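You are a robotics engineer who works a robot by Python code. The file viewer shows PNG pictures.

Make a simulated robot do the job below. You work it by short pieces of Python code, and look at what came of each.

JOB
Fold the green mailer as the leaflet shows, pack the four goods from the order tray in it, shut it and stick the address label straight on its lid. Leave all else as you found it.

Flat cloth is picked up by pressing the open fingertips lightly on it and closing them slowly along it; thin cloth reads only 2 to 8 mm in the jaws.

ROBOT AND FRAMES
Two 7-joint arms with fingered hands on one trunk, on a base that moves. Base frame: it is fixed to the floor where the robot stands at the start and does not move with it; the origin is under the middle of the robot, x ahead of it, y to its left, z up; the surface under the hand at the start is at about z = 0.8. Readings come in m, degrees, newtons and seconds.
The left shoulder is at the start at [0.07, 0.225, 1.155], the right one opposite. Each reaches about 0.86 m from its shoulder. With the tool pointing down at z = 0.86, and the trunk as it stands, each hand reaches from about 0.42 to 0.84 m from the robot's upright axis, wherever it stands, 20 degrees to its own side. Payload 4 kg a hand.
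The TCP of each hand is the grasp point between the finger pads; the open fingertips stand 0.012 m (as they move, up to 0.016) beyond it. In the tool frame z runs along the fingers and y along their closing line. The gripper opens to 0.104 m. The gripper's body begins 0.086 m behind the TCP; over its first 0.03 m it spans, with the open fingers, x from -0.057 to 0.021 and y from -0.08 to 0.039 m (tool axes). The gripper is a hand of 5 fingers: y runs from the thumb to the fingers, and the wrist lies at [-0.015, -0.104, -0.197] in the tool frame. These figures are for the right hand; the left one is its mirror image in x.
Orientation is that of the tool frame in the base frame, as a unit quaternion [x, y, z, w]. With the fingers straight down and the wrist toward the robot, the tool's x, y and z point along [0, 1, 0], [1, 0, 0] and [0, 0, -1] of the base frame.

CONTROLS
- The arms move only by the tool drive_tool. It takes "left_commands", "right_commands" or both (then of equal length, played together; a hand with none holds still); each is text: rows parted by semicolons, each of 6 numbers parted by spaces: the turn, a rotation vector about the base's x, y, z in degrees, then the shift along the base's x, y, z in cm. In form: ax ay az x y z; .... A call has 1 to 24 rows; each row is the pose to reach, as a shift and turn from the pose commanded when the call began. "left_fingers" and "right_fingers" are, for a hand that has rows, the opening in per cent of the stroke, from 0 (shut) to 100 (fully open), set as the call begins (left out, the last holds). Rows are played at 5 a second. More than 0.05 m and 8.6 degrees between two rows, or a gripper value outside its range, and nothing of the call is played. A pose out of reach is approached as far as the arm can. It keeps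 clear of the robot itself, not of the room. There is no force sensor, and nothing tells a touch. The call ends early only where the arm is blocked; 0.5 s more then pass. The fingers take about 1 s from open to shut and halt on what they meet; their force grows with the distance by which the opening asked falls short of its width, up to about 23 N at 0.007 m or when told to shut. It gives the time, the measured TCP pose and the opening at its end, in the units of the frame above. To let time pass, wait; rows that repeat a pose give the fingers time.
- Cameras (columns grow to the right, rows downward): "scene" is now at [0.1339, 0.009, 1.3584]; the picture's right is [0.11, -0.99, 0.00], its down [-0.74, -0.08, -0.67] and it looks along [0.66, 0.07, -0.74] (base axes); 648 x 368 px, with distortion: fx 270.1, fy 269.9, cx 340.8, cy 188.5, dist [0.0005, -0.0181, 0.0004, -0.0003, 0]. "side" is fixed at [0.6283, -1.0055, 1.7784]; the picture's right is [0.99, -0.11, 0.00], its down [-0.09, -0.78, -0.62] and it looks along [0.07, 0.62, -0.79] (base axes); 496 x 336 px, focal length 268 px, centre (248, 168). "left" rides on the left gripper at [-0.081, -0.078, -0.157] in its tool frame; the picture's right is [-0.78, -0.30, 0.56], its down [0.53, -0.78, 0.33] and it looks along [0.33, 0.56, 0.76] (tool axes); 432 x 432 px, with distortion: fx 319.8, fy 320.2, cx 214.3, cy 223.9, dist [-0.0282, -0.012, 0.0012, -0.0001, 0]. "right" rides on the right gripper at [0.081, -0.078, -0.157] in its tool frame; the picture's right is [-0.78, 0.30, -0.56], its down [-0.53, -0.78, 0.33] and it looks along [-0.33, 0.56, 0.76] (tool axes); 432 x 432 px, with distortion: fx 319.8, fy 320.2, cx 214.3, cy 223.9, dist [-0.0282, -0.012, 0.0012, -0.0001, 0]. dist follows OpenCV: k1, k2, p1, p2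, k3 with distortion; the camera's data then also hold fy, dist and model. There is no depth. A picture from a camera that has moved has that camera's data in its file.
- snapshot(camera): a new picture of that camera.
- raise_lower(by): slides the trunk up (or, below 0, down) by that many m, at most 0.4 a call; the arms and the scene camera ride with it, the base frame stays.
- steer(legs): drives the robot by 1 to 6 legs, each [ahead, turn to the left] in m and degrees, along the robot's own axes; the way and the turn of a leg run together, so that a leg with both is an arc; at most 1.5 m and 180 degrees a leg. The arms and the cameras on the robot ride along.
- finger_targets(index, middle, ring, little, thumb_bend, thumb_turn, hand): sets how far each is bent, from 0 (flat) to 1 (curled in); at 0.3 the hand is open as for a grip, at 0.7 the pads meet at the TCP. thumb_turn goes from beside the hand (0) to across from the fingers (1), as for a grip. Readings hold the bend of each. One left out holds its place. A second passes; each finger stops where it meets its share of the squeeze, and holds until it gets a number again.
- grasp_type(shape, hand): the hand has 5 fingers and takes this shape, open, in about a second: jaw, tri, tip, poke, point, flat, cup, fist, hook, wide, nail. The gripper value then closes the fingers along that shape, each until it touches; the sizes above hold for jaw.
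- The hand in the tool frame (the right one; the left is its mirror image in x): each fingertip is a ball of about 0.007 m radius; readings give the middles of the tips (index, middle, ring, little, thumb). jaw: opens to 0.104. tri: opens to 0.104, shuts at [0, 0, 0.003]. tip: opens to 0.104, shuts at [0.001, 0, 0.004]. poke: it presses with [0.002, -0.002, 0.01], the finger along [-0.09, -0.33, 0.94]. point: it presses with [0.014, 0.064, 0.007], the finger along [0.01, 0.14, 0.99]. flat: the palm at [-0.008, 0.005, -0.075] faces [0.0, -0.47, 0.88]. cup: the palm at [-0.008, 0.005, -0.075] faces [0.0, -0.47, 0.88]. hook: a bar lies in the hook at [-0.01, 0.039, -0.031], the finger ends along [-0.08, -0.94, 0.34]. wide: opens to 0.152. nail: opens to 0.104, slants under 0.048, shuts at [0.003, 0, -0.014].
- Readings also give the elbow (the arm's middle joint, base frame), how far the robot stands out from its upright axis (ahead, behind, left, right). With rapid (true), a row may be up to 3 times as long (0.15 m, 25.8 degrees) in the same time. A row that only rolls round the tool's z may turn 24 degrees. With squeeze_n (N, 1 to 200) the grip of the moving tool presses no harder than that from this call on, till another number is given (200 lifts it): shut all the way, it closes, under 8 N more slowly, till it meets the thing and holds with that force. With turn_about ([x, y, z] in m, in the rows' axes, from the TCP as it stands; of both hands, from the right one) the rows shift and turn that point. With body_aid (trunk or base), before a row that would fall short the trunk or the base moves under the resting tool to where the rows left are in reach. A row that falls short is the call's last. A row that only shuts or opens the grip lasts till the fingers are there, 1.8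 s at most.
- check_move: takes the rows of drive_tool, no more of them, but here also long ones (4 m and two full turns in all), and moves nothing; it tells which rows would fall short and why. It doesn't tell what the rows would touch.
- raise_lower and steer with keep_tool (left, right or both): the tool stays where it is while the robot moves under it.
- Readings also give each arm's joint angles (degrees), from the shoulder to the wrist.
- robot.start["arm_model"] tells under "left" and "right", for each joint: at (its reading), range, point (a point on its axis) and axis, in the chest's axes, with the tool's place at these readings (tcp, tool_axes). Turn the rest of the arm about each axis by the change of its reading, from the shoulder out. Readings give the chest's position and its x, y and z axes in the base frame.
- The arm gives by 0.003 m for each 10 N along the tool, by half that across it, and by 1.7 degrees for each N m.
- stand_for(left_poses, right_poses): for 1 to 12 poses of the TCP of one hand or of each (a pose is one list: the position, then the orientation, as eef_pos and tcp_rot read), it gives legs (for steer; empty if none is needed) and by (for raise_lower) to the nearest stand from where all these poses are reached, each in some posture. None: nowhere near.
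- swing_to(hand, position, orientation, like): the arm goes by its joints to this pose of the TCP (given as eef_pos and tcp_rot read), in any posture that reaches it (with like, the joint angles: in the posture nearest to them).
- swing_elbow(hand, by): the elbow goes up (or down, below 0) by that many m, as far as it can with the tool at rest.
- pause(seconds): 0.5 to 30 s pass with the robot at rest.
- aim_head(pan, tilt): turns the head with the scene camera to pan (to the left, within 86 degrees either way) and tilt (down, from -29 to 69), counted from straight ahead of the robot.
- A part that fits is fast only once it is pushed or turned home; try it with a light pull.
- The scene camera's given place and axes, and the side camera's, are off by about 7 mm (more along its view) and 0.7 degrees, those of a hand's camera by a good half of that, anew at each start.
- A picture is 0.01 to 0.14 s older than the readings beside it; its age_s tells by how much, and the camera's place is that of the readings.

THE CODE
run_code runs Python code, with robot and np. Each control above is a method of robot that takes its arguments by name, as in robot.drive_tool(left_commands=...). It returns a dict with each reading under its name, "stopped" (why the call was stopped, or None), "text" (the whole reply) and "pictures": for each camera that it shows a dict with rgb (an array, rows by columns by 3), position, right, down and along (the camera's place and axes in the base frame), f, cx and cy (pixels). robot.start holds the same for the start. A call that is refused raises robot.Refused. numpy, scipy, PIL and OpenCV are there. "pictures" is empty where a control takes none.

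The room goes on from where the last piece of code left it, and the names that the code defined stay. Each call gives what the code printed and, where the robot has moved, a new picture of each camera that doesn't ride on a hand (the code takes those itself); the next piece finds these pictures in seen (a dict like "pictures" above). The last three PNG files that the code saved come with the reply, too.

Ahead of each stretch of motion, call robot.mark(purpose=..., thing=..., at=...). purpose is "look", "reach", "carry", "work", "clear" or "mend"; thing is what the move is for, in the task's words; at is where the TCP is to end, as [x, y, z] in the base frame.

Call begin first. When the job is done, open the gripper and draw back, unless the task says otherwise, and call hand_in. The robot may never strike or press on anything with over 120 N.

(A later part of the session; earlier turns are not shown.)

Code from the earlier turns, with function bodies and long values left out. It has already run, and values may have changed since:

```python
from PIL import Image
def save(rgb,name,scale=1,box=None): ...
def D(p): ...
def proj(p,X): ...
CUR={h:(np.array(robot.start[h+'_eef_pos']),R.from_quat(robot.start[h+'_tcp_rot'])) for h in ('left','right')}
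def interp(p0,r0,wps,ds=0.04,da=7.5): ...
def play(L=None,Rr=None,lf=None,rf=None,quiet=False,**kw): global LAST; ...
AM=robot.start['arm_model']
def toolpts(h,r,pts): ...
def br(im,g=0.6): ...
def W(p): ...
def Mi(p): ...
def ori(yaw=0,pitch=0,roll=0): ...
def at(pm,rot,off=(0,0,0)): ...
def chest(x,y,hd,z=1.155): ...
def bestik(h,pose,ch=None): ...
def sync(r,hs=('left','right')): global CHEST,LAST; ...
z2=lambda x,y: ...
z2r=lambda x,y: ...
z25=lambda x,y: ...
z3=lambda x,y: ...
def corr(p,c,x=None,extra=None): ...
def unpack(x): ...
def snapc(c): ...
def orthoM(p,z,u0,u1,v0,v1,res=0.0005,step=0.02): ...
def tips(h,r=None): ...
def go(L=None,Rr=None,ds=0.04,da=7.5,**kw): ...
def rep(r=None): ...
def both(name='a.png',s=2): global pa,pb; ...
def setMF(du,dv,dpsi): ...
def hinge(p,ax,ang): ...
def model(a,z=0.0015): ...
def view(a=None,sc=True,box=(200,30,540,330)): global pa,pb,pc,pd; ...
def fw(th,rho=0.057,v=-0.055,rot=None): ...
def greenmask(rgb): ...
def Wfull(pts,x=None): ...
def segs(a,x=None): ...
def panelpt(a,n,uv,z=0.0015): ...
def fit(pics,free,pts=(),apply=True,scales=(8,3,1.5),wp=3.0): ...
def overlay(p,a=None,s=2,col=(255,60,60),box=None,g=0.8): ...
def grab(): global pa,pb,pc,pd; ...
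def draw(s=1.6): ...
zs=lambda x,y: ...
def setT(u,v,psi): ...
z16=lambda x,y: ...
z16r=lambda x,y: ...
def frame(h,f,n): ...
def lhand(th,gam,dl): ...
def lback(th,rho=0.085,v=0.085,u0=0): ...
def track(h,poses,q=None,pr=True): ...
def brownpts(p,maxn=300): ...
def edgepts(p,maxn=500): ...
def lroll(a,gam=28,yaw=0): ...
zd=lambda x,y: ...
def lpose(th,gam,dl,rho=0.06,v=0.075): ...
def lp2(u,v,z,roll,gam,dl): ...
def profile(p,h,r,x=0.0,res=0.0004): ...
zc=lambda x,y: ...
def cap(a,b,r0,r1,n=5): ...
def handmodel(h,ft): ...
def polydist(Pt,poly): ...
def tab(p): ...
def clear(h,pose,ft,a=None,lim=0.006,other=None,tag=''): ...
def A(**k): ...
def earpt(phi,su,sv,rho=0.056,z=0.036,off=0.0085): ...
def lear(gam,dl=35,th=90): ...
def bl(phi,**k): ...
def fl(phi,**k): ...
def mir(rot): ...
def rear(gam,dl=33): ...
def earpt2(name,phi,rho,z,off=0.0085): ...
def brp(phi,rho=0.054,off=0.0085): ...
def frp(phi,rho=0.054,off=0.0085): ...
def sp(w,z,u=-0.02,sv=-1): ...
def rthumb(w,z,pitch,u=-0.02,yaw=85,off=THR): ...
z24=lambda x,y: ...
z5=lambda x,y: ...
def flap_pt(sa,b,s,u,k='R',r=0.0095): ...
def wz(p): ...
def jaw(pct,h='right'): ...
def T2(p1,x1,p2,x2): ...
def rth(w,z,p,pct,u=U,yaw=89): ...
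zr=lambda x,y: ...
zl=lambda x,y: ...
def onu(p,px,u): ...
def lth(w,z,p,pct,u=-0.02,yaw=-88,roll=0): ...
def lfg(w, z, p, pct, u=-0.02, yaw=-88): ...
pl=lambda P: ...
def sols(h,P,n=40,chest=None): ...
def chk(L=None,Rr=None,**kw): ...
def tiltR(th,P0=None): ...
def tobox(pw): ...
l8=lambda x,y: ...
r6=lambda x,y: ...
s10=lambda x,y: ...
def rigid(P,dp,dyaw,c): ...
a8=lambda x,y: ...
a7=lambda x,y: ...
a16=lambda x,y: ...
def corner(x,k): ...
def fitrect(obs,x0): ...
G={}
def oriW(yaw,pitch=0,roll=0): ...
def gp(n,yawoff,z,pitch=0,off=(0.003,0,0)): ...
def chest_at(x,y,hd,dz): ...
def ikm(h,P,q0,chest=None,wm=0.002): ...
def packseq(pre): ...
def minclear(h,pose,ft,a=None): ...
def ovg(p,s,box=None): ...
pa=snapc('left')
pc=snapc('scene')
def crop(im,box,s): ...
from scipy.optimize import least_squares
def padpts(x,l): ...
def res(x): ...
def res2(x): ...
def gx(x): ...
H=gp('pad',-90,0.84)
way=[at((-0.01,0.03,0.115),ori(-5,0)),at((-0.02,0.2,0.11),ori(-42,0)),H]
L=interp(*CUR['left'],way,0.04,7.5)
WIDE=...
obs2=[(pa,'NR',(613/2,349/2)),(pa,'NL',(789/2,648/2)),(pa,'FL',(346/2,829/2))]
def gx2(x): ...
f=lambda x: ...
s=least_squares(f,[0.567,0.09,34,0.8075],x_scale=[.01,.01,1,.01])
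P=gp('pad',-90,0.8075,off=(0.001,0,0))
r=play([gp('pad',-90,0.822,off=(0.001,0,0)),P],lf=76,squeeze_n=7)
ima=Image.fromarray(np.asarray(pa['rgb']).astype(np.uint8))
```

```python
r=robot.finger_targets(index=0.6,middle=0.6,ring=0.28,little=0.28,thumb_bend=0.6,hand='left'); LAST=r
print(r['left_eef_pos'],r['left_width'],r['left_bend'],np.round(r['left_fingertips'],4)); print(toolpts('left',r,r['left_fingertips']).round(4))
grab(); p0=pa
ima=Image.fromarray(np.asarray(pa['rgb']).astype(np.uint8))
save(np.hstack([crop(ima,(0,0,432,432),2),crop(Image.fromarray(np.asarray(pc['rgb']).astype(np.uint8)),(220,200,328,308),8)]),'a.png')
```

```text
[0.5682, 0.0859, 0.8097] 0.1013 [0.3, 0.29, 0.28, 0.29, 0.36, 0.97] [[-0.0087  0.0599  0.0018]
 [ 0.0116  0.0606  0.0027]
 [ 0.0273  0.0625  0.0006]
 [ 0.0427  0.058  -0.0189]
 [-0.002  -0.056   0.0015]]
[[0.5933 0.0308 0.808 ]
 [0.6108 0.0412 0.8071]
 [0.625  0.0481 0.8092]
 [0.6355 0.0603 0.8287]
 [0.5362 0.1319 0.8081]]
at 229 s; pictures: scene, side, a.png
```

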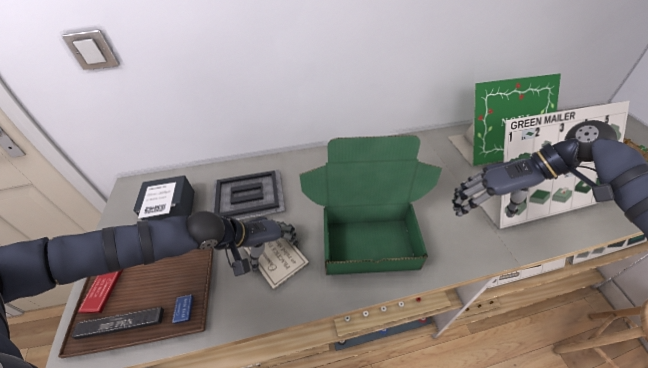

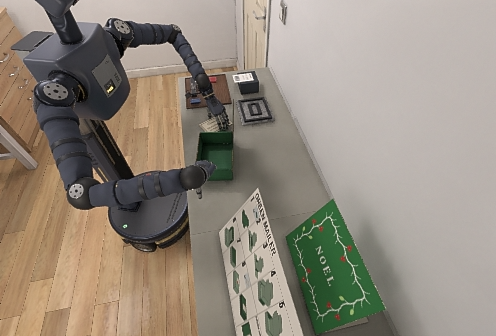

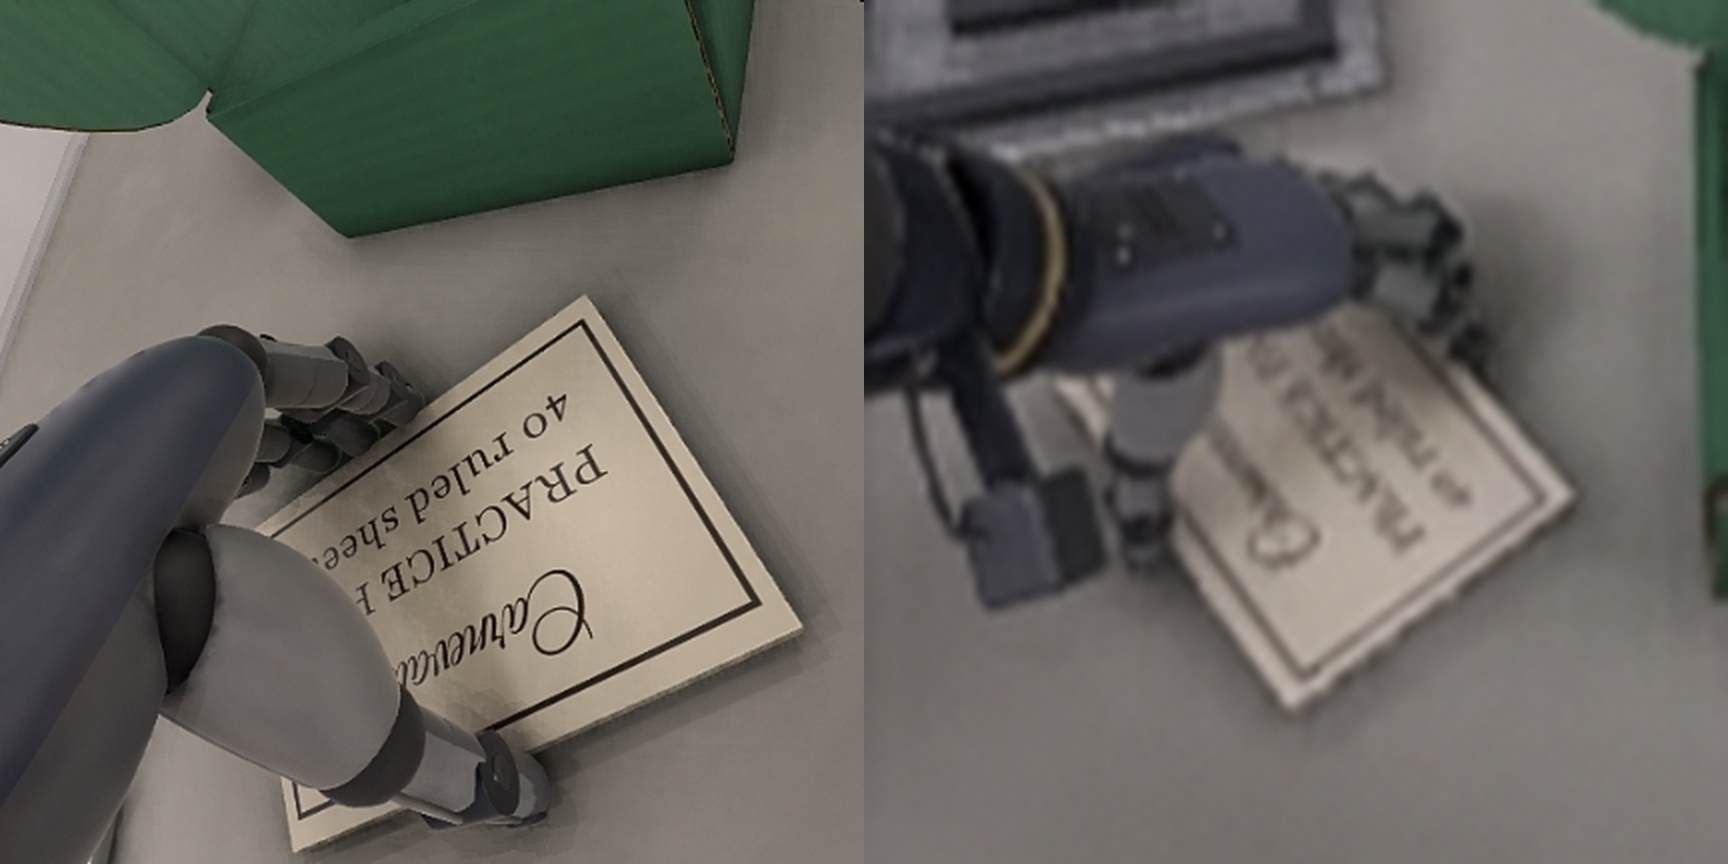

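```python
robot.mark(purpose='mend',thing='practice pad',at=at((-0.003,0,0.014),ori(0,0))[0].tolist())
m0=Mi(P[0]); print(m0)
L=[gp('pad',-90,z,off=(0.001,0,0)) for z in (0.813,0.821)]
L+=interp(*L[-1],[at((m0[0],m0[1]-0.01,0.04),ori(0,0))],0.03,6.5)
q=track('left',L)
r=play(L)
print(r['left_width'],r['left_bend'],np.round(r['left_fingertips'],4))
grab(); p1=pa
save(np.hstack([crop(Image.fromarray(np.asarray(p['rgb']).astype(np.uint8)),(0,0,432,432),2) for p in (p0,p1)]),'a.png')
```

```text
[-0.015   0.2501  0.0075]
[ 46  62 -80 109  52 -33  13] e0.000 elbow [-0.23  0.58  0.33] wrist [-0.067  0.342  0.21 ]
[ 47  63 -80 110  52 -34  13] e0.000 elbow [-0.23  0.58  0.33] wrist [-0.067  0.342  0.218]
[ 44  62 -77 112  44 -37  24] e0.000 elbow [-0.23  0.58  0.32] wrist [-0.076  0.335  0.22 ]
[ 41  62 -74 114  38 -41  34] e0.000 elbow [-0.23  0.58  0.32] wrist [-0.085  0.327  0.222]
[ 39  61 -72 116  32 -45  42] e0.000 elbow [-0.24  0.58  0.31] wrist [-0.092  0.318  0.225]
[ 37  60 -70 117  27 -50  50] e0.000 elbow [-0.24  0.58  0.3 ] wrist [-0.099  0.309  0.227]
[ 36  59 -69 119  24 -55  56] e0.000 elbow [-0.24  0.57  0.3 ] wrist [-0.105  0.299  0.229]
[ 35  57 -68 120  20 -61  62] e0.000 elbow [-0.24  0.57  0.29] wrist [-0.11   0.289  0.231]
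[ 34  55 -67 120  18 -66  67] e0.000 elbow [-0.24  0.56  0.28] wrist [-0.114  0.278  0.233]
[ 34  53 -66 121  16 -72  72] e0.000 elbow [-0.23  0.55  0.27] wrist [-0.117  0.267  0.235]
[ 33  51 -65 121  14 -77  77] e0.000 elbow [-0.23  0.54  0.26] wrist [-0.119  0.255  0.237]
t 231.6 stopped None
  left [0.5673 0.0737 0.8395] err mm [-1.3 -1.8 -0.5] deg [-0.2 -0.1  0.1] w 0.1011 q [33.6, 51.3, -65.8, 121.3, 14.4, -77.3, 77.5]
  right [ 0.5193 -0.4067  0.9619] err mm [ 0.1 -1.5  0.8] deg [ 0.  -0.3  0. ] w 0.1013 q [54.3, 51.3, -49.5, 79.2, 106.4, -85.8, -75.6]
0.1011 [0.3, 0.29, 0.28, 0.31, 0.37, 0.96] [[-0.0087  0.0599  0.0018]
 [ 0.0119  0.0612  0.0017]
 [ 0.0273  0.0625  0.0006]
 [ 0.0427  0.0562 -0.0193]
 [-0.0015 -0.0549  0.0016]]
at 232 s; pictures: scene, side, a.png
```

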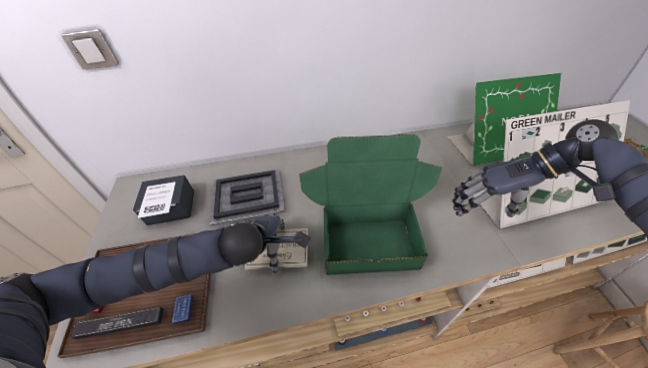

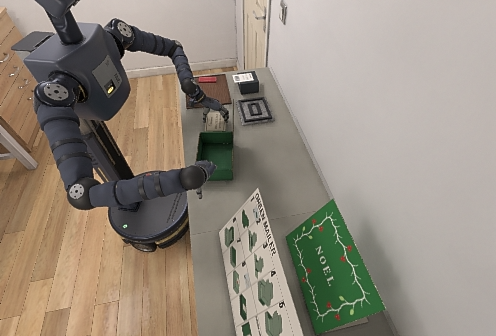

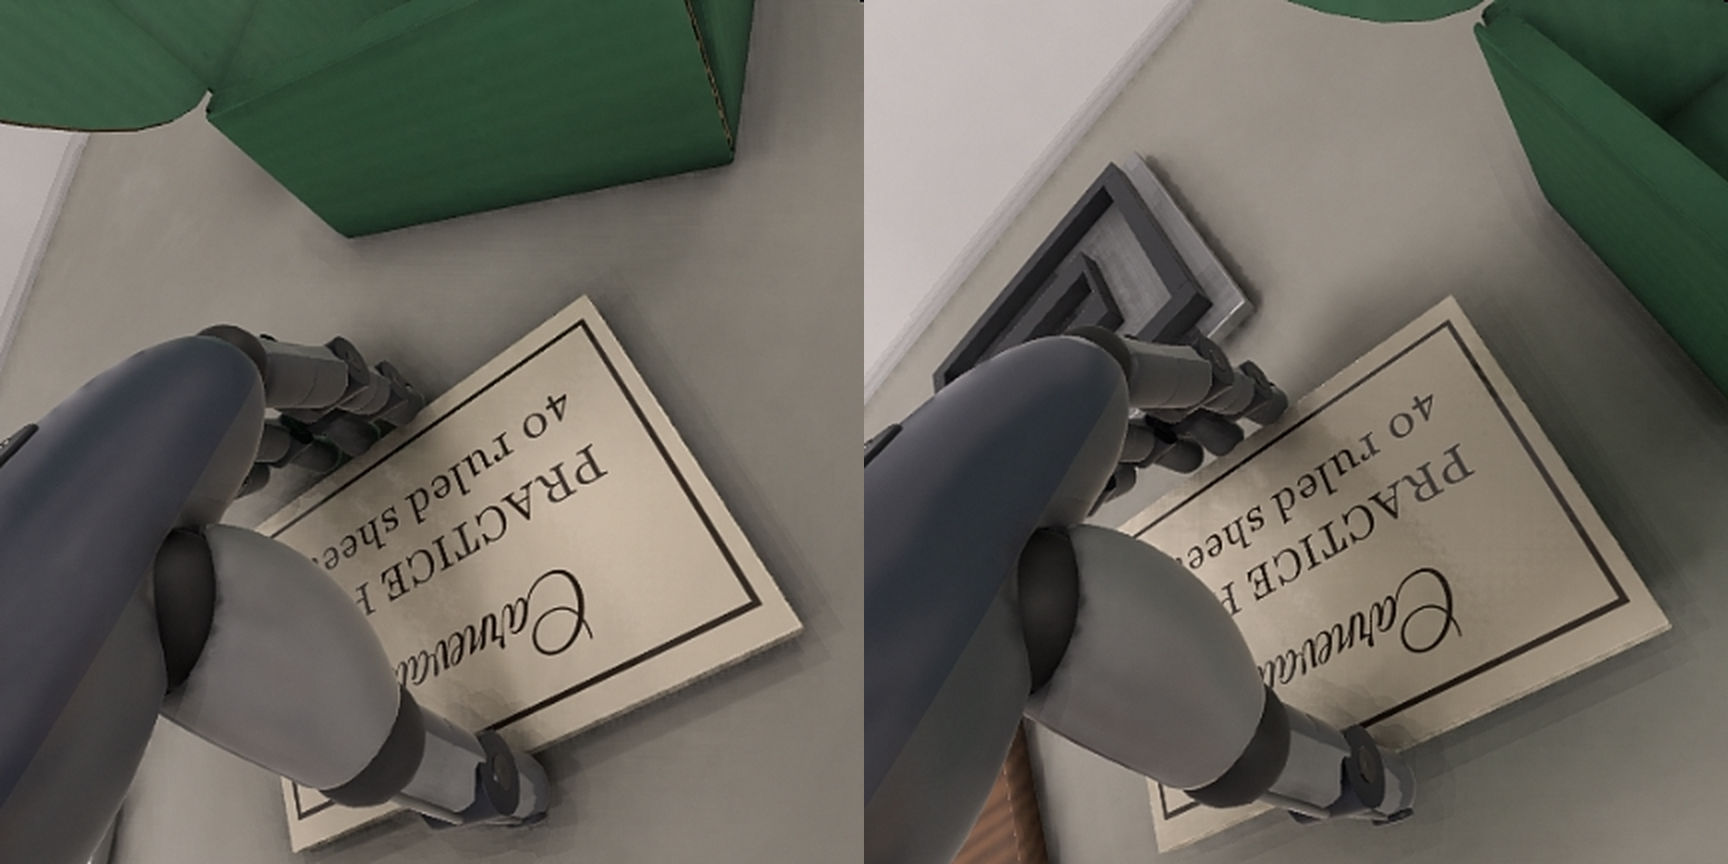

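```python
FT=np.array(r['left_fingertips'])
u0=-0.005
for z in (0.06,0.035,0.012): clear('left',at((u0,0,z),ori(0,0)),FT,lim=0.012,tag=str(z))
way=[at((-0.012,0.235,0.075),ori(0,0)),at((-0.012,0.205,0.103),ori(0,0)),at((-0.01,0.03,0.105),ori(0,0)),at((u0-0.001,0.004,0.092),ori(0,0)),at((u0,0,0.06),ori(0,0))]
L=interp(*CUR['left'],way,0.036,7.5); print(len(L))
robot.mark(purpose='carry',thing='practice pad',at=at((u0,0,0.014),ori(0,0))[0].tolist())
r=play(L); rep(r)
grab(); draw()
```

```text
0.06 F/th 8; F/thT 8; lid/mid 11
0.035 F/th 8; F/thT 8; B/mid 9; lid/mid 9
0.012 base/idx 10; base/idxT 0; base/mid 11; base/midT 0; base/ring 11; base/ringT 1; base/thT -1; F/thenar 9; F/th 8; F/thT 8; B/mid 8; B/ringT 11; table/idxT 3; table/midT 3; table/ringT 4; table/thT 2
10
t 234.0 stopped None
  left [ 0.5563 -0.1644  0.859 ] err mm [-0.4  0.1 -1. ] deg [ 0.1 -0.1  0. ] w 0.1009 q [46.6, 9.7, -74.2, 95.6, 10.5, -94.4, 80.8]
  right [ 0.5194 -0.4064  0.9621] err mm [ 0.2 -1.2  1. ] deg [-0.1 -0.2  0.1] w 0.1013 q [54.2, 51.3, -49.5, 79.1, 106.4, -85.7, -75.7]
left tips M [[54.3, -8.9, 56.6], [55.8, 12.0, 57.4], [-60.3, -1.4, 57.3]] tool [[-9.0, 59.7, 2.5], [11.9, 61.2, 1.7], [-1.5, -54.9, 1.6]] [0.3, 0.29, 0.28, 0.3, 0.37, 0.96]
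right tips M [[-21.8, -186.4, 162.9], [-4.4, -185.3, 162.5], [-23.9, -302.2, 155.7]] tool [[5.6, 57.5, 3.1], [-11.7, 59.8, 3.8], [-0.1, -58.4, 2.4]] [0.31, 0.3, 0.3, 0.3, 0.3, 0.97]
at 234 s; pictures: scene, side, a.png, b.png
```

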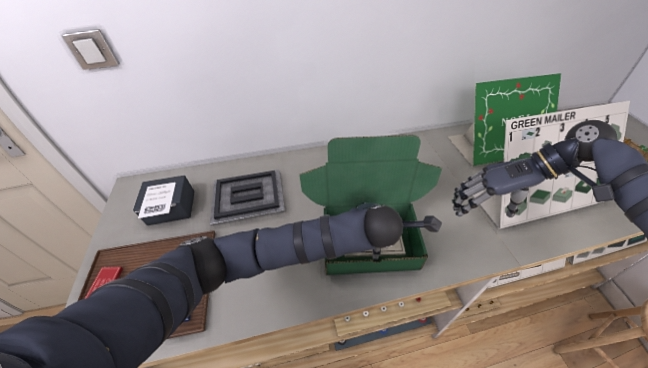

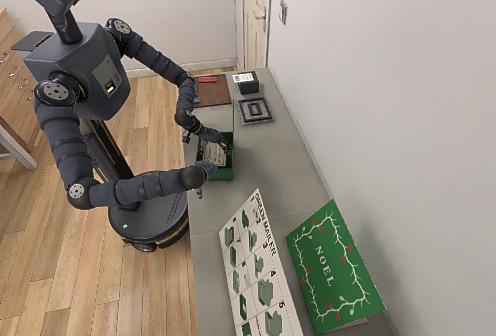

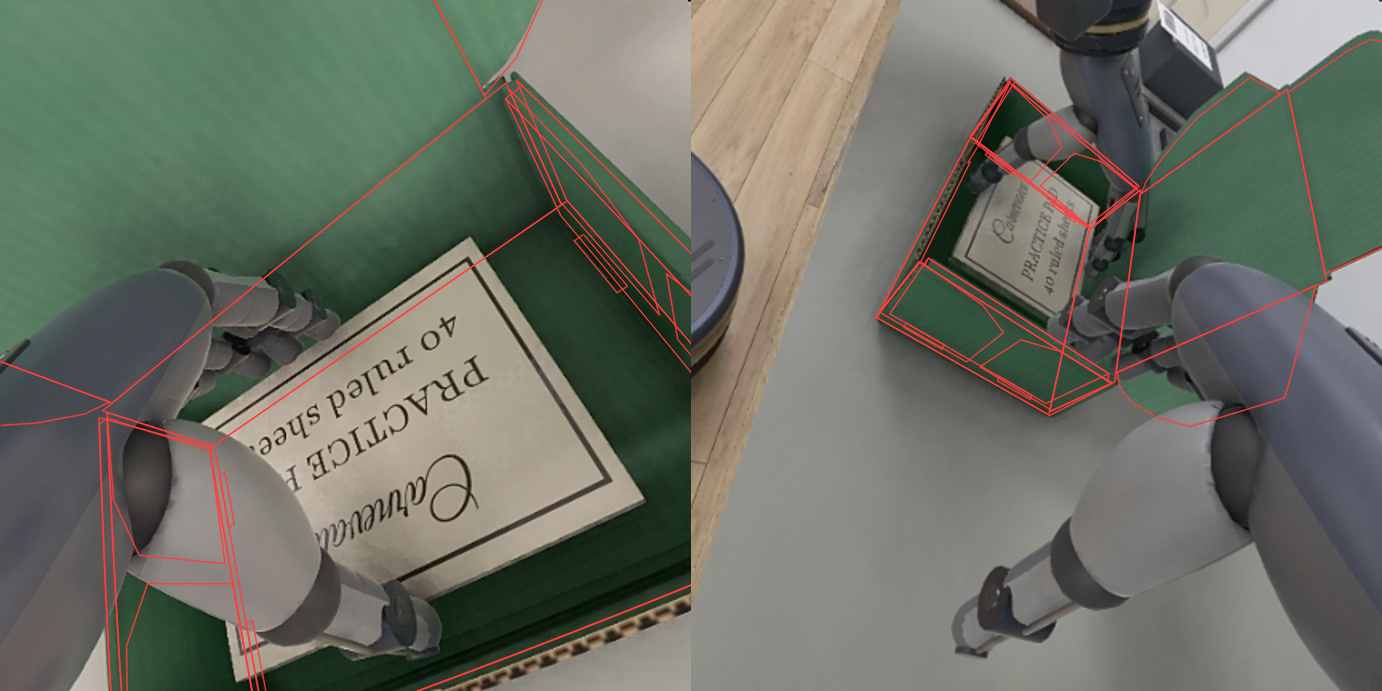

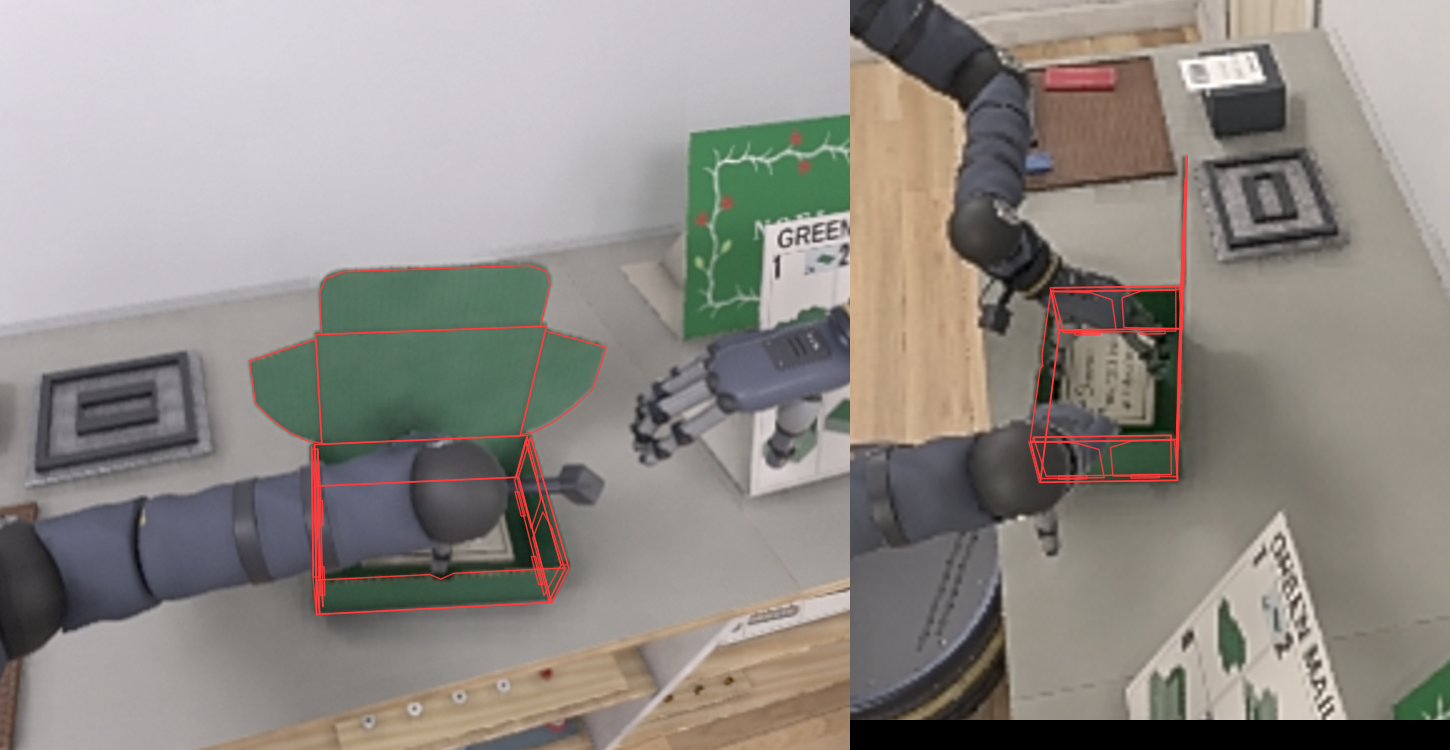

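```python
r=play([at((u0,0,z),ori(0,0)) for z in (0.035,0.02,0.0135)])
robot.mark(purpose='clear',thing='practice pad',at=at((-0.002,0,0.11),ori(0,0))[0].tolist())
r=play([at((-0.002,0,0.014),ori(0,0))],lf=72); rep(r)
grab(); draw()
```

```text
t 235.0 stopped None
  left [ 0.5573 -0.1649  0.8132] err mm [ 0.6 -0.4 -0.3] deg [ 0.1 -0.1  0. ] w 0.101 q [43.3, 9.4, -75.8, 90.3, 7.3, -88.2, 82.0]
  right [ 0.5192 -0.4065  0.9621] err mm [ 0.  -1.3  1. ] deg [-0.1 -0.2  0.1] w 0.1013 q [54.2, 51.3, -49.5, 79.1, 106.4, -85.7, -75.7]
t 235.6 stopped None
  left [ 0.5592 -0.1645  0.8131] err mm [-0.5  0.3 -0.9] deg [ 0.2 -0.   0. ] w 0.1021 q [43.4, 9.4, -75.7, 89.9, 7.4, -88.0, 81.8]
  right [ 0.5192 -0.4066  0.9619] err mm [ 0.  -1.4  0.8] deg [ 0.  -0.3  0. ] w 0.1013 q [54.2, 51.3, -49.5, 79.1, 106.4, -85.7, -75.7]
left tips M [[59.1, -8.2, 11.6], [59.7, 12.4, 11.9], [-60.7, -1.5, 10.8]] tool [[-8.5, 61.6, 1.5], [12.1, 62.2, 1.2], [-1.7, -58.2, 2.3]] [0.29, 0.28, 0.26, 0.27, 0.35, 0.96]
right tips M [[-21.9, -186.7, 162.8], [-4.4, -185.5, 162.4], [-24.1, -302.4, 155.4]] tool [[5.6, 57.5, 3.1], [-11.7, 59.8, 3.8], [-0.1, -58.4, 2.4]] [0.31, 0.3, 0.3, 0.3, 0.3, 0.97]
at 236 s; pictures: scene, side, a.png, b.png
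```

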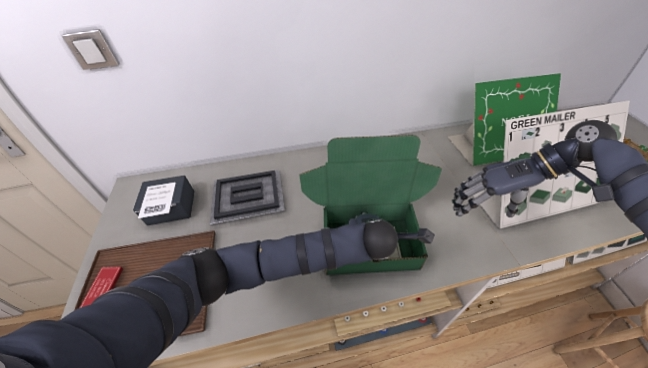

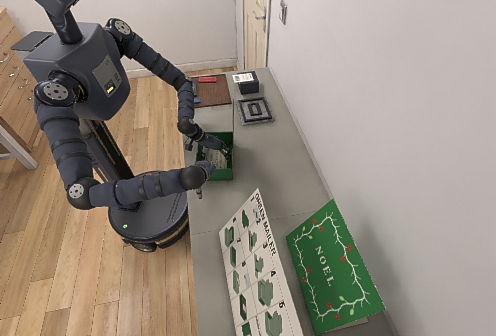

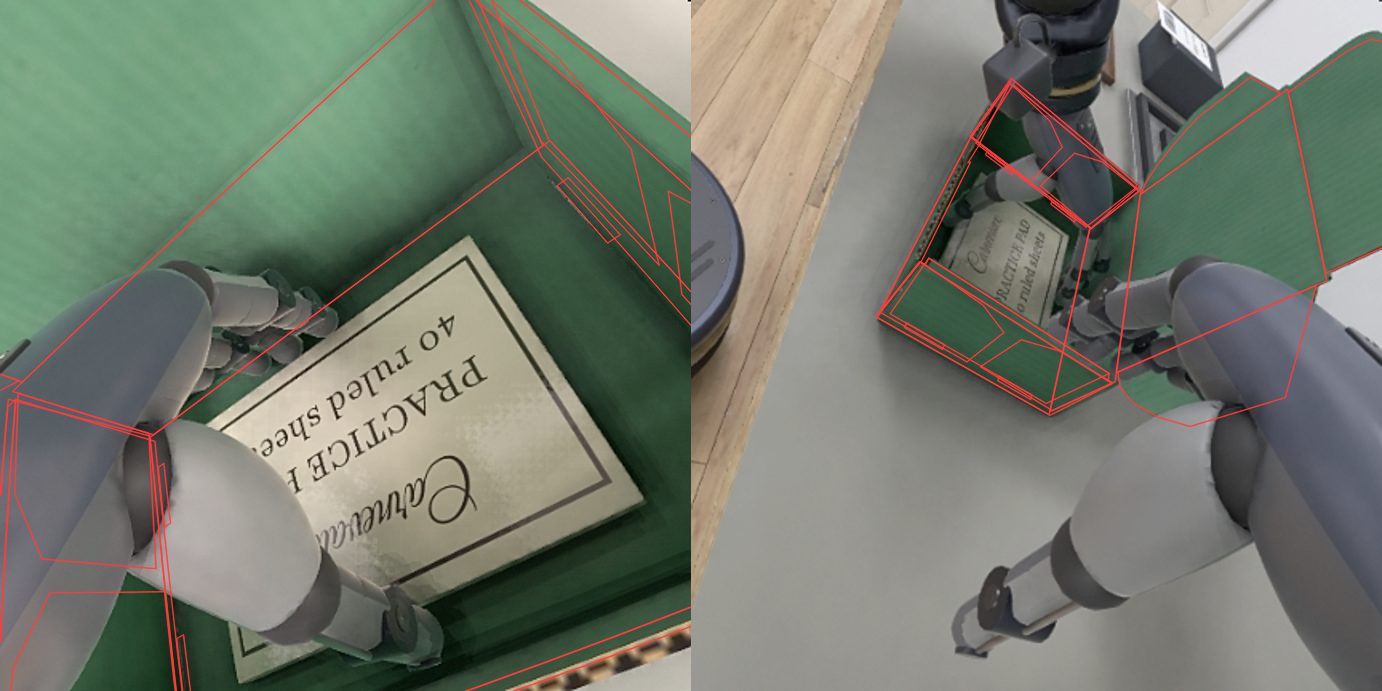

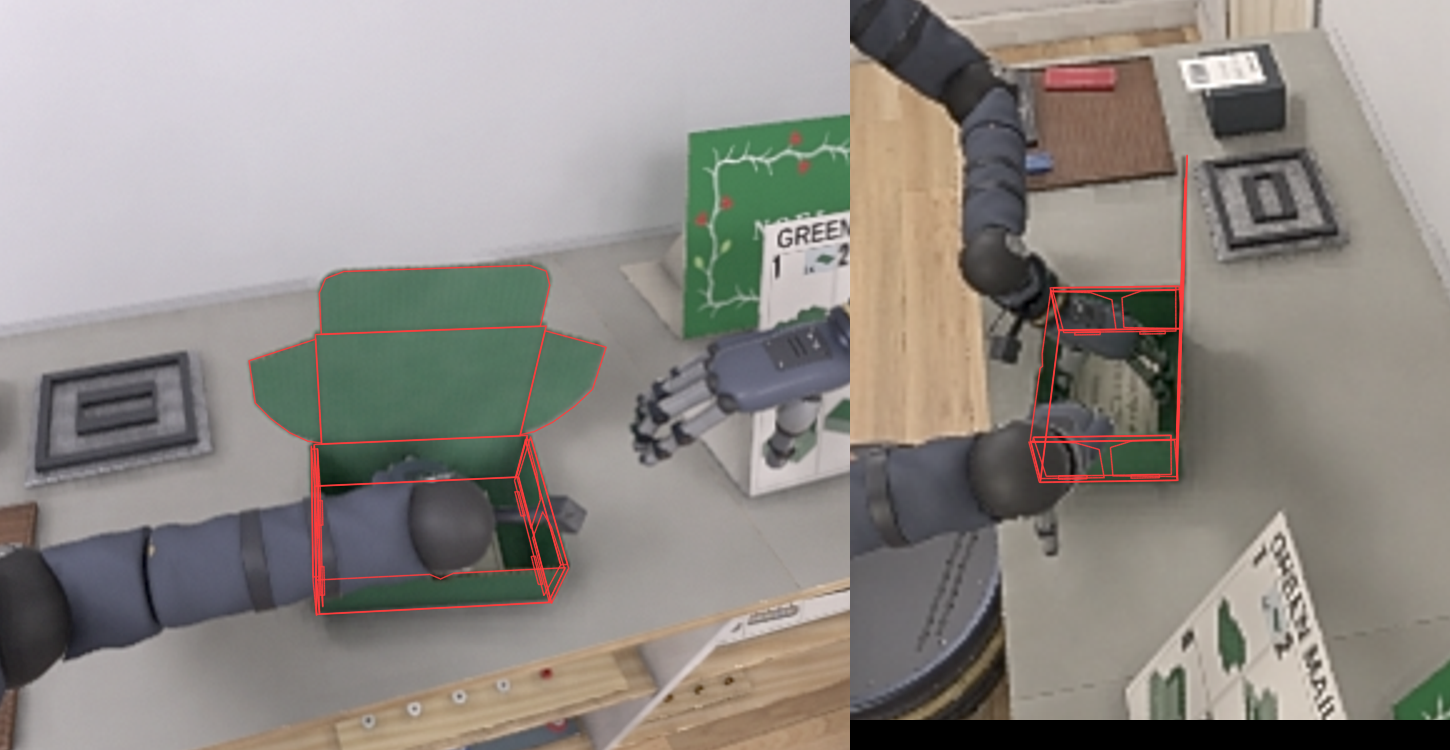

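```python
G.pop('pad')
G['red'][5]=0.818; G['red'][6]=0.011
H=gp('red',-90,0.85,off=(0.001,0,0))
way=[at((-0.002,0,0.05),ori(0,0)),at((-0.004,0.0,0.10),ori(0,0)),at((-0.015,0.1,0.115),ori(-15,0)),at((-0.04,0.45,0.10),ori(-70,0)),H]
L=interp(*CUR['left'],way,0.045,8); print(len(L))
q=track('left',L); chk(L)
print('back')
way2=[gp('red',-90,0.88,off=(0.001,0,0)),at((-0.02,0.3,0.115),ori(-90,0)),at((0.0,0.04,0.11),ori(-90,0)),at((0.003,0.04,0.022),ori(-90,0))]
L2=interp(*H,way2,0.045,8); print(len(L2)); q2=track('left',L2,q)
clear('left',L2[-1],jaw(60,'left'),lim=0.015)
```

```text
19
[ 46  10 -74  94  10 -93  80] e0.000 elbow [-0.15  0.32  0.22] wrist [-0.106  0.015  0.247]
[ 47  10 -72  97  11 -96  80] e0.000 elbow [-0.15  0.32  0.23] wrist [-0.107  0.015  0.272]
[  49    9  -71   99   13 -100   79] e0.000 elbow [-0.14  0.32  0.23] wrist [-0.108  0.015  0.297]
[ 48  17 -70 107  16 -97  75] e0.000 elbow [-0.14  0.36  0.24] wrist [-0.11   0.057  0.302]
[ 48  24 -69 113  19 -94  71] e0.000 elbow [-0.15  0.4   0.24] wrist [-0.112  0.1    0.307]
[ 47  32 -68 119  22 -89  66] e0.000 elbow [-0.16  0.44  0.25] wrist [-0.112  0.141  0.312]
[ 46  42 -67 123  27 -80  59] e0.000 elbow [-0.18  0.5   0.27] wrist [-0.109  0.197  0.31 ]
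[ 45  53 -66 126  33 -69  51] e0.000 elbow [-0.2   0.55  0.3 ] wrist [-0.106  0.251  0.308]
[ 44  63 -66 126  41 -57  40] e0.000 elbow [-0.23  0.59  0.33] wrist [-0.101  0.304  0.307]
[ 44  72 -66 125  52 -46  25] e0.000 elbow [-0.26  0.61  0.36] wrist [-0.094  0.357  0.305]
[ 43  79 -67 121  68 -38   4] e0.000 elbow [-0.29  0.63  0.39] wrist [-0.087  0.408  0.303]
[ 42  85 -67 116  89 -35 -23] e0.000 elbow [-0.31  0.64  0.41] wrist [-0.079  0.458  0.301]
[ 41  88 -67 110 109 -37 -50] e0.000 elbow [-0.32  0.64  0.43] wrist [-0.071  0.506  0.299]
[ 40  90 -67 103 123 -44 -71] e0.000 elbow [-0.33  0.64  0.43] wrist [-0.062  0.553  0.297]
[ 39  91 -68  96 131 -49 -85] e0.000 elbow [-0.33  0.65  0.44] wrist [-0.064  0.596  0.287]
[ 38  91 -70  89 137 -55 -98] e0.000 elbow [-0.33  0.65  0.44] wrist [-0.067  0.639  0.277]
[  37   90  -71   80  140  -62 -108] e0.000 elbow [-0.33  0.65  0.43] wrist [-0.069  0.681  0.267]
[  36   88  -72   70  141  -69 -118] e0.000 elbow [-0.32  0.64  0.42] wrist [-0.072  0.722  0.257]
[  36   85  -72   58  141  -78 -128] e0.000 elbow [-0.31  0.64  0.41] wrist [-0.074  0.763  0.247]
every row is in reach
back
18
[  38   88  -70   62  140  -79 -125] e0.000 elbow [-0.32  0.64  0.42] wrist [-0.074  0.763  0.277]
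[  38   90  -70   71  139  -74 -118] e0.000 elbow [-0.33  0.65  0.43] wrist [-0.067  0.723  0.281]
[  39   90  -69   79  136  -69 -112] e0.000 elbow [-0.33  0.65  0.44] wrist [-0.059  0.684  0.285]
[  40   90  -68   86  133  -66 -105] e0.000 elbow [-0.33  0.65  0.43] wrist [-0.051  0.644  0.289]
[ 41  88 -67  92 130 -63 -97] e0.000 elbow [-0.32  0.64  0.43] wrist [-0.044  0.604  0.293]
[ 43  86 -66  96 125 -60 -89] e0.000 elbow [-0.31  0.64  0.42] wrist [-0.036  0.564  0.297]
[ 45  83 -66 100 120 -59 -81] e0.000 elbow [-0.3   0.64  0.41] wrist [-0.028  0.524  0.301]
[ 47  79 -66 103 115 -58 -73] e0.000 elbow [-0.28  0.63  0.39] wrist [-0.02   0.484  0.304]
[ 49  74 -66 104 110 -57 -65] e0.000 elbow [-0.26  0.62  0.38] wrist [-0.013  0.444  0.308]
[ 52  69 -67 105 105 -57 -58] e0.000 elbow [-0.24  0.6   0.37] wrist [-0.005  0.404  0.312]
[ 54  63 -68 106 100 -57 -50] e0.000 elbow [-0.21  0.58  0.35] wrist [-0.002  0.361  0.311]
[ 56  57 -70 106  95 -57 -43] e0.000 elbow [-0.19  0.56  0.34] wrist [0.002 0.318 0.311]
[ 57  51 -71 104  90 -57 -37] e0.000 elbow [-0.17  0.53  0.33] wrist [0.005 0.274 0.31 ]
[ 59  44 -73 102  86 -57 -32] e0.000 elbow [-0.15  0.5   0.32] wrist [0.008 0.231 0.309]
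[ 60  37 -74  98  83 -57 -28] e0.000 elbow [-0.13  0.47  0.31] wrist [0.012 0.188 0.308]
[ 62  30 -75  94  81 -57 -25] e0.000 elbow [-0.11  0.43  0.31] wrist [0.015 0.144 0.307]
[ 58  29 -77  89  79 -53 -29] e0.000 elbow [-0.12  0.42  0.29] wrist [0.016 0.144 0.263]
[ 55  27 -78  84  79 -50 -34] e0.000 elbow [-0.13  0.41  0.27] wrist [0.018 0.144 0.219]
 base/idxT 9; base/midT 8; base/ringT 12; base/thT 9; rL/thenar 13; iL/thenar 13; table/idxT 12; table/midT 11; table/ringT 15; table/thT 12
at 236 s; pictures: scene, side
```

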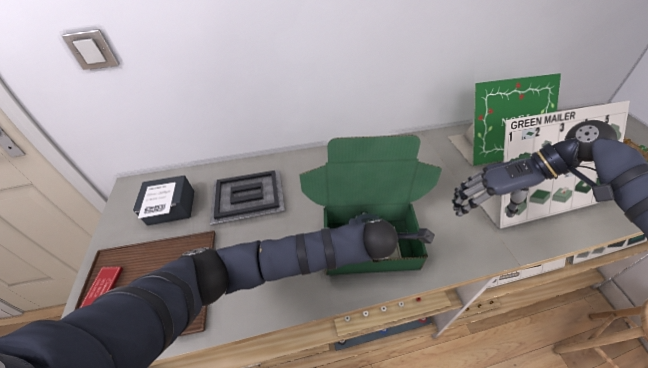

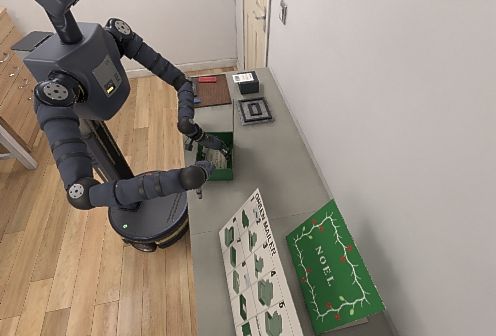

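```python
L1=[at((-0.002,0,z),ori(0,0)) for z in (0.022,0.055,0.10)]
way=[at((-0.022,0.1,0.115),ori(-24,0)),at((-0.04,0.38,0.11),ori(-78,0)),H]
L=interp(*L1[-1],way,0.047,8.2); print(len(L))
for i,p in enumerate(L[:8]): clear('left',p,jaw(100,'left'),lim=0.008,tag=str(i))
r=play(L1); rep(r)
pb=snapc('right'); save(overlay(pb,s=2),'b.png')
if r['left_width']>0.105:
    robot.mark(purpose='reach',thing='red box of the order',at=gp('red',-90,0.816)[0].tolist())
    r=play(L,lf=42)
    print(r['left_bend'],np.round(r['left_fingertips'],4))
    grab()
    save(np.hstack([ovg(pa,2),crop(Image.fromarray(np.asarray(pa['rgb']).astype(np.uint8)),(0,0,432,432),2)]),'a.png'); save(overlay(pb,s=2),'b.png')
```

```text
17
0 
1 
2 
3 
4 
5 
6 
7 
t 236.7 stopped None
  left [ 0.5577 -0.1655  0.9009] err mm [-2.  -0.7  0.9] deg [ 0.1 -0.1  0. ] w 0.1096 q [49.6, 9.5, -71.7, 99.3, 13.5, -99.5, 79.3]
  right [ 0.5192 -0.4068  0.9619] err mm [ 0.  -1.6  0.8] deg [ 0.  -0.3  0. ] w 0.1013 q [54.2, 51.3, -49.5, 79.1, 106.4, -85.7, -75.8]
left tips M [[57.1, -6.6, 98.5], [58.2, 9.6, 98.6], [-65.9, -1.2, 100.5]] tool [[-5.8, 61.0, 2.5], [10.4, 62.1, 2.4], [-0.3, -62.0, 0.3]] [0.29, 0.29, 0.28, 0.29, 0.38, 0.97]
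right tips M [[-21.8, -186.9, 162.8], [-4.4, -185.7, 162.4], [-24.1, -302.6, 155.4]] tool [[5.6, 57.5, 3.1], [-11.7, 59.8, 3.8], [-0.1, -58.4, 2.4]] [0.31, 0.3, 0.3, 0.3, 0.3, 0.97]
t 240.7 stopped None
  left [0.531  0.5003 0.8521] err mm [-0.8  0.8  2.1] deg [ 0.2 -0.1  0.2] w 0.065 q [33.2, 85.1, -68.8, 58.3, 141.0, -77.3, -127.5]
  right [ 0.5192 -0.4067  0.9618] err mm [ 0.  -1.5  0.7] deg [ 0.  -0.3  0. ] w 0.1013 q [54.1, 51.3, -49.5, 79.1, 106.4, -85.6, -75.8]
[0.45, 0.46, 0.45, 0.46, 0.45, 0.99] [[-0.0059  0.0384  0.0037]
 [ 0.0116  0.0389  0.0045]
 [ 0.0275  0.0405 -0.0001]
 [ 0.0422  0.0393 -0.0114]
 [ 0.0004 -0.0392  0.0032]]
at 241 s; pictures: scene, side, a.png, b.png
```

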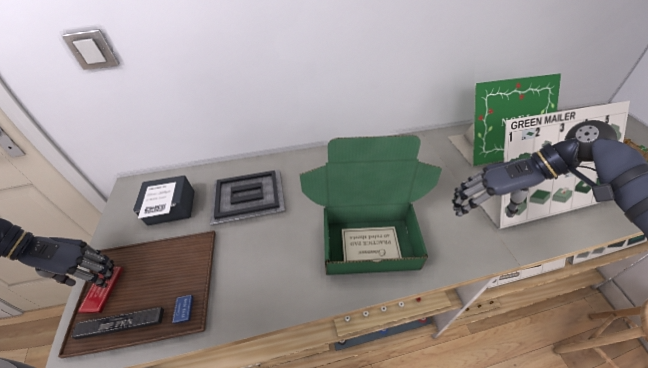

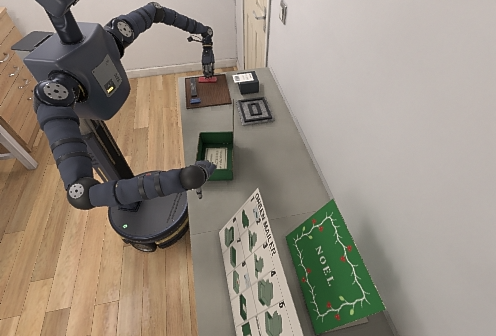

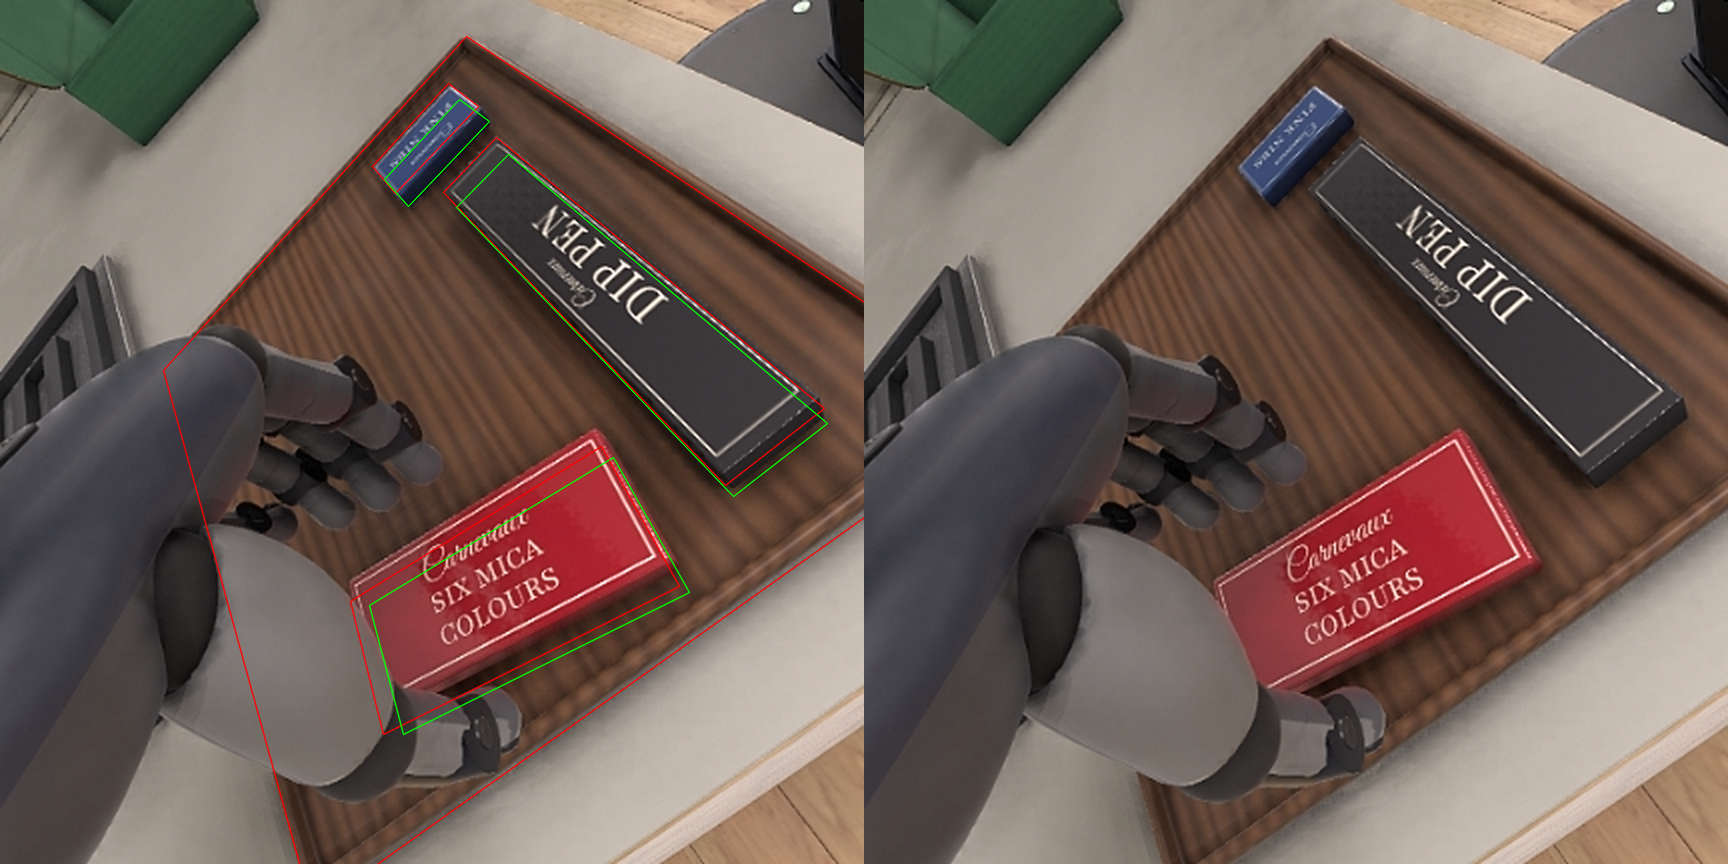

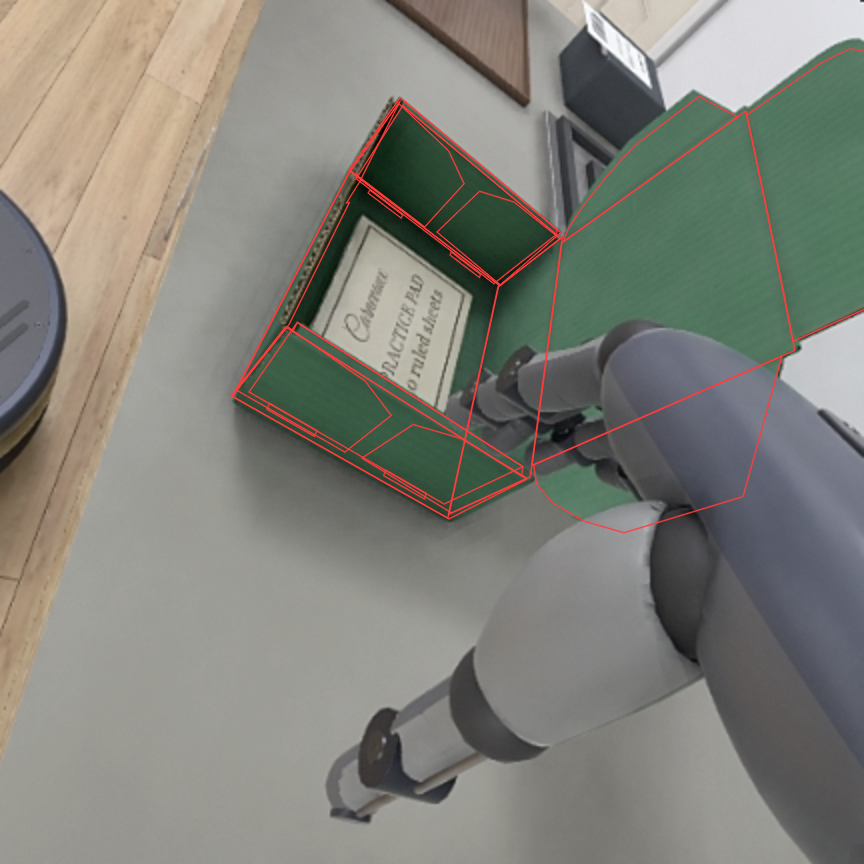

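```python
pR=pa; ima=Image.fromarray(np.asarray(pa['rgb']).astype(np.uint8))
save(br(crop(ima,(160,190,360,390),5)) if False else crop(ima,(160,190,360,390),5),'a.png')
g=lambda a:(255*(a/255.)**0.6).astype(np.uint8)
save(np.hstack([g(crop(ima,(175,30,275,130),8)),g(crop(ima,(330,170,430,270),8))]),'b.png')
```

```text
at 241 s; pictures: a.png, b.png
```

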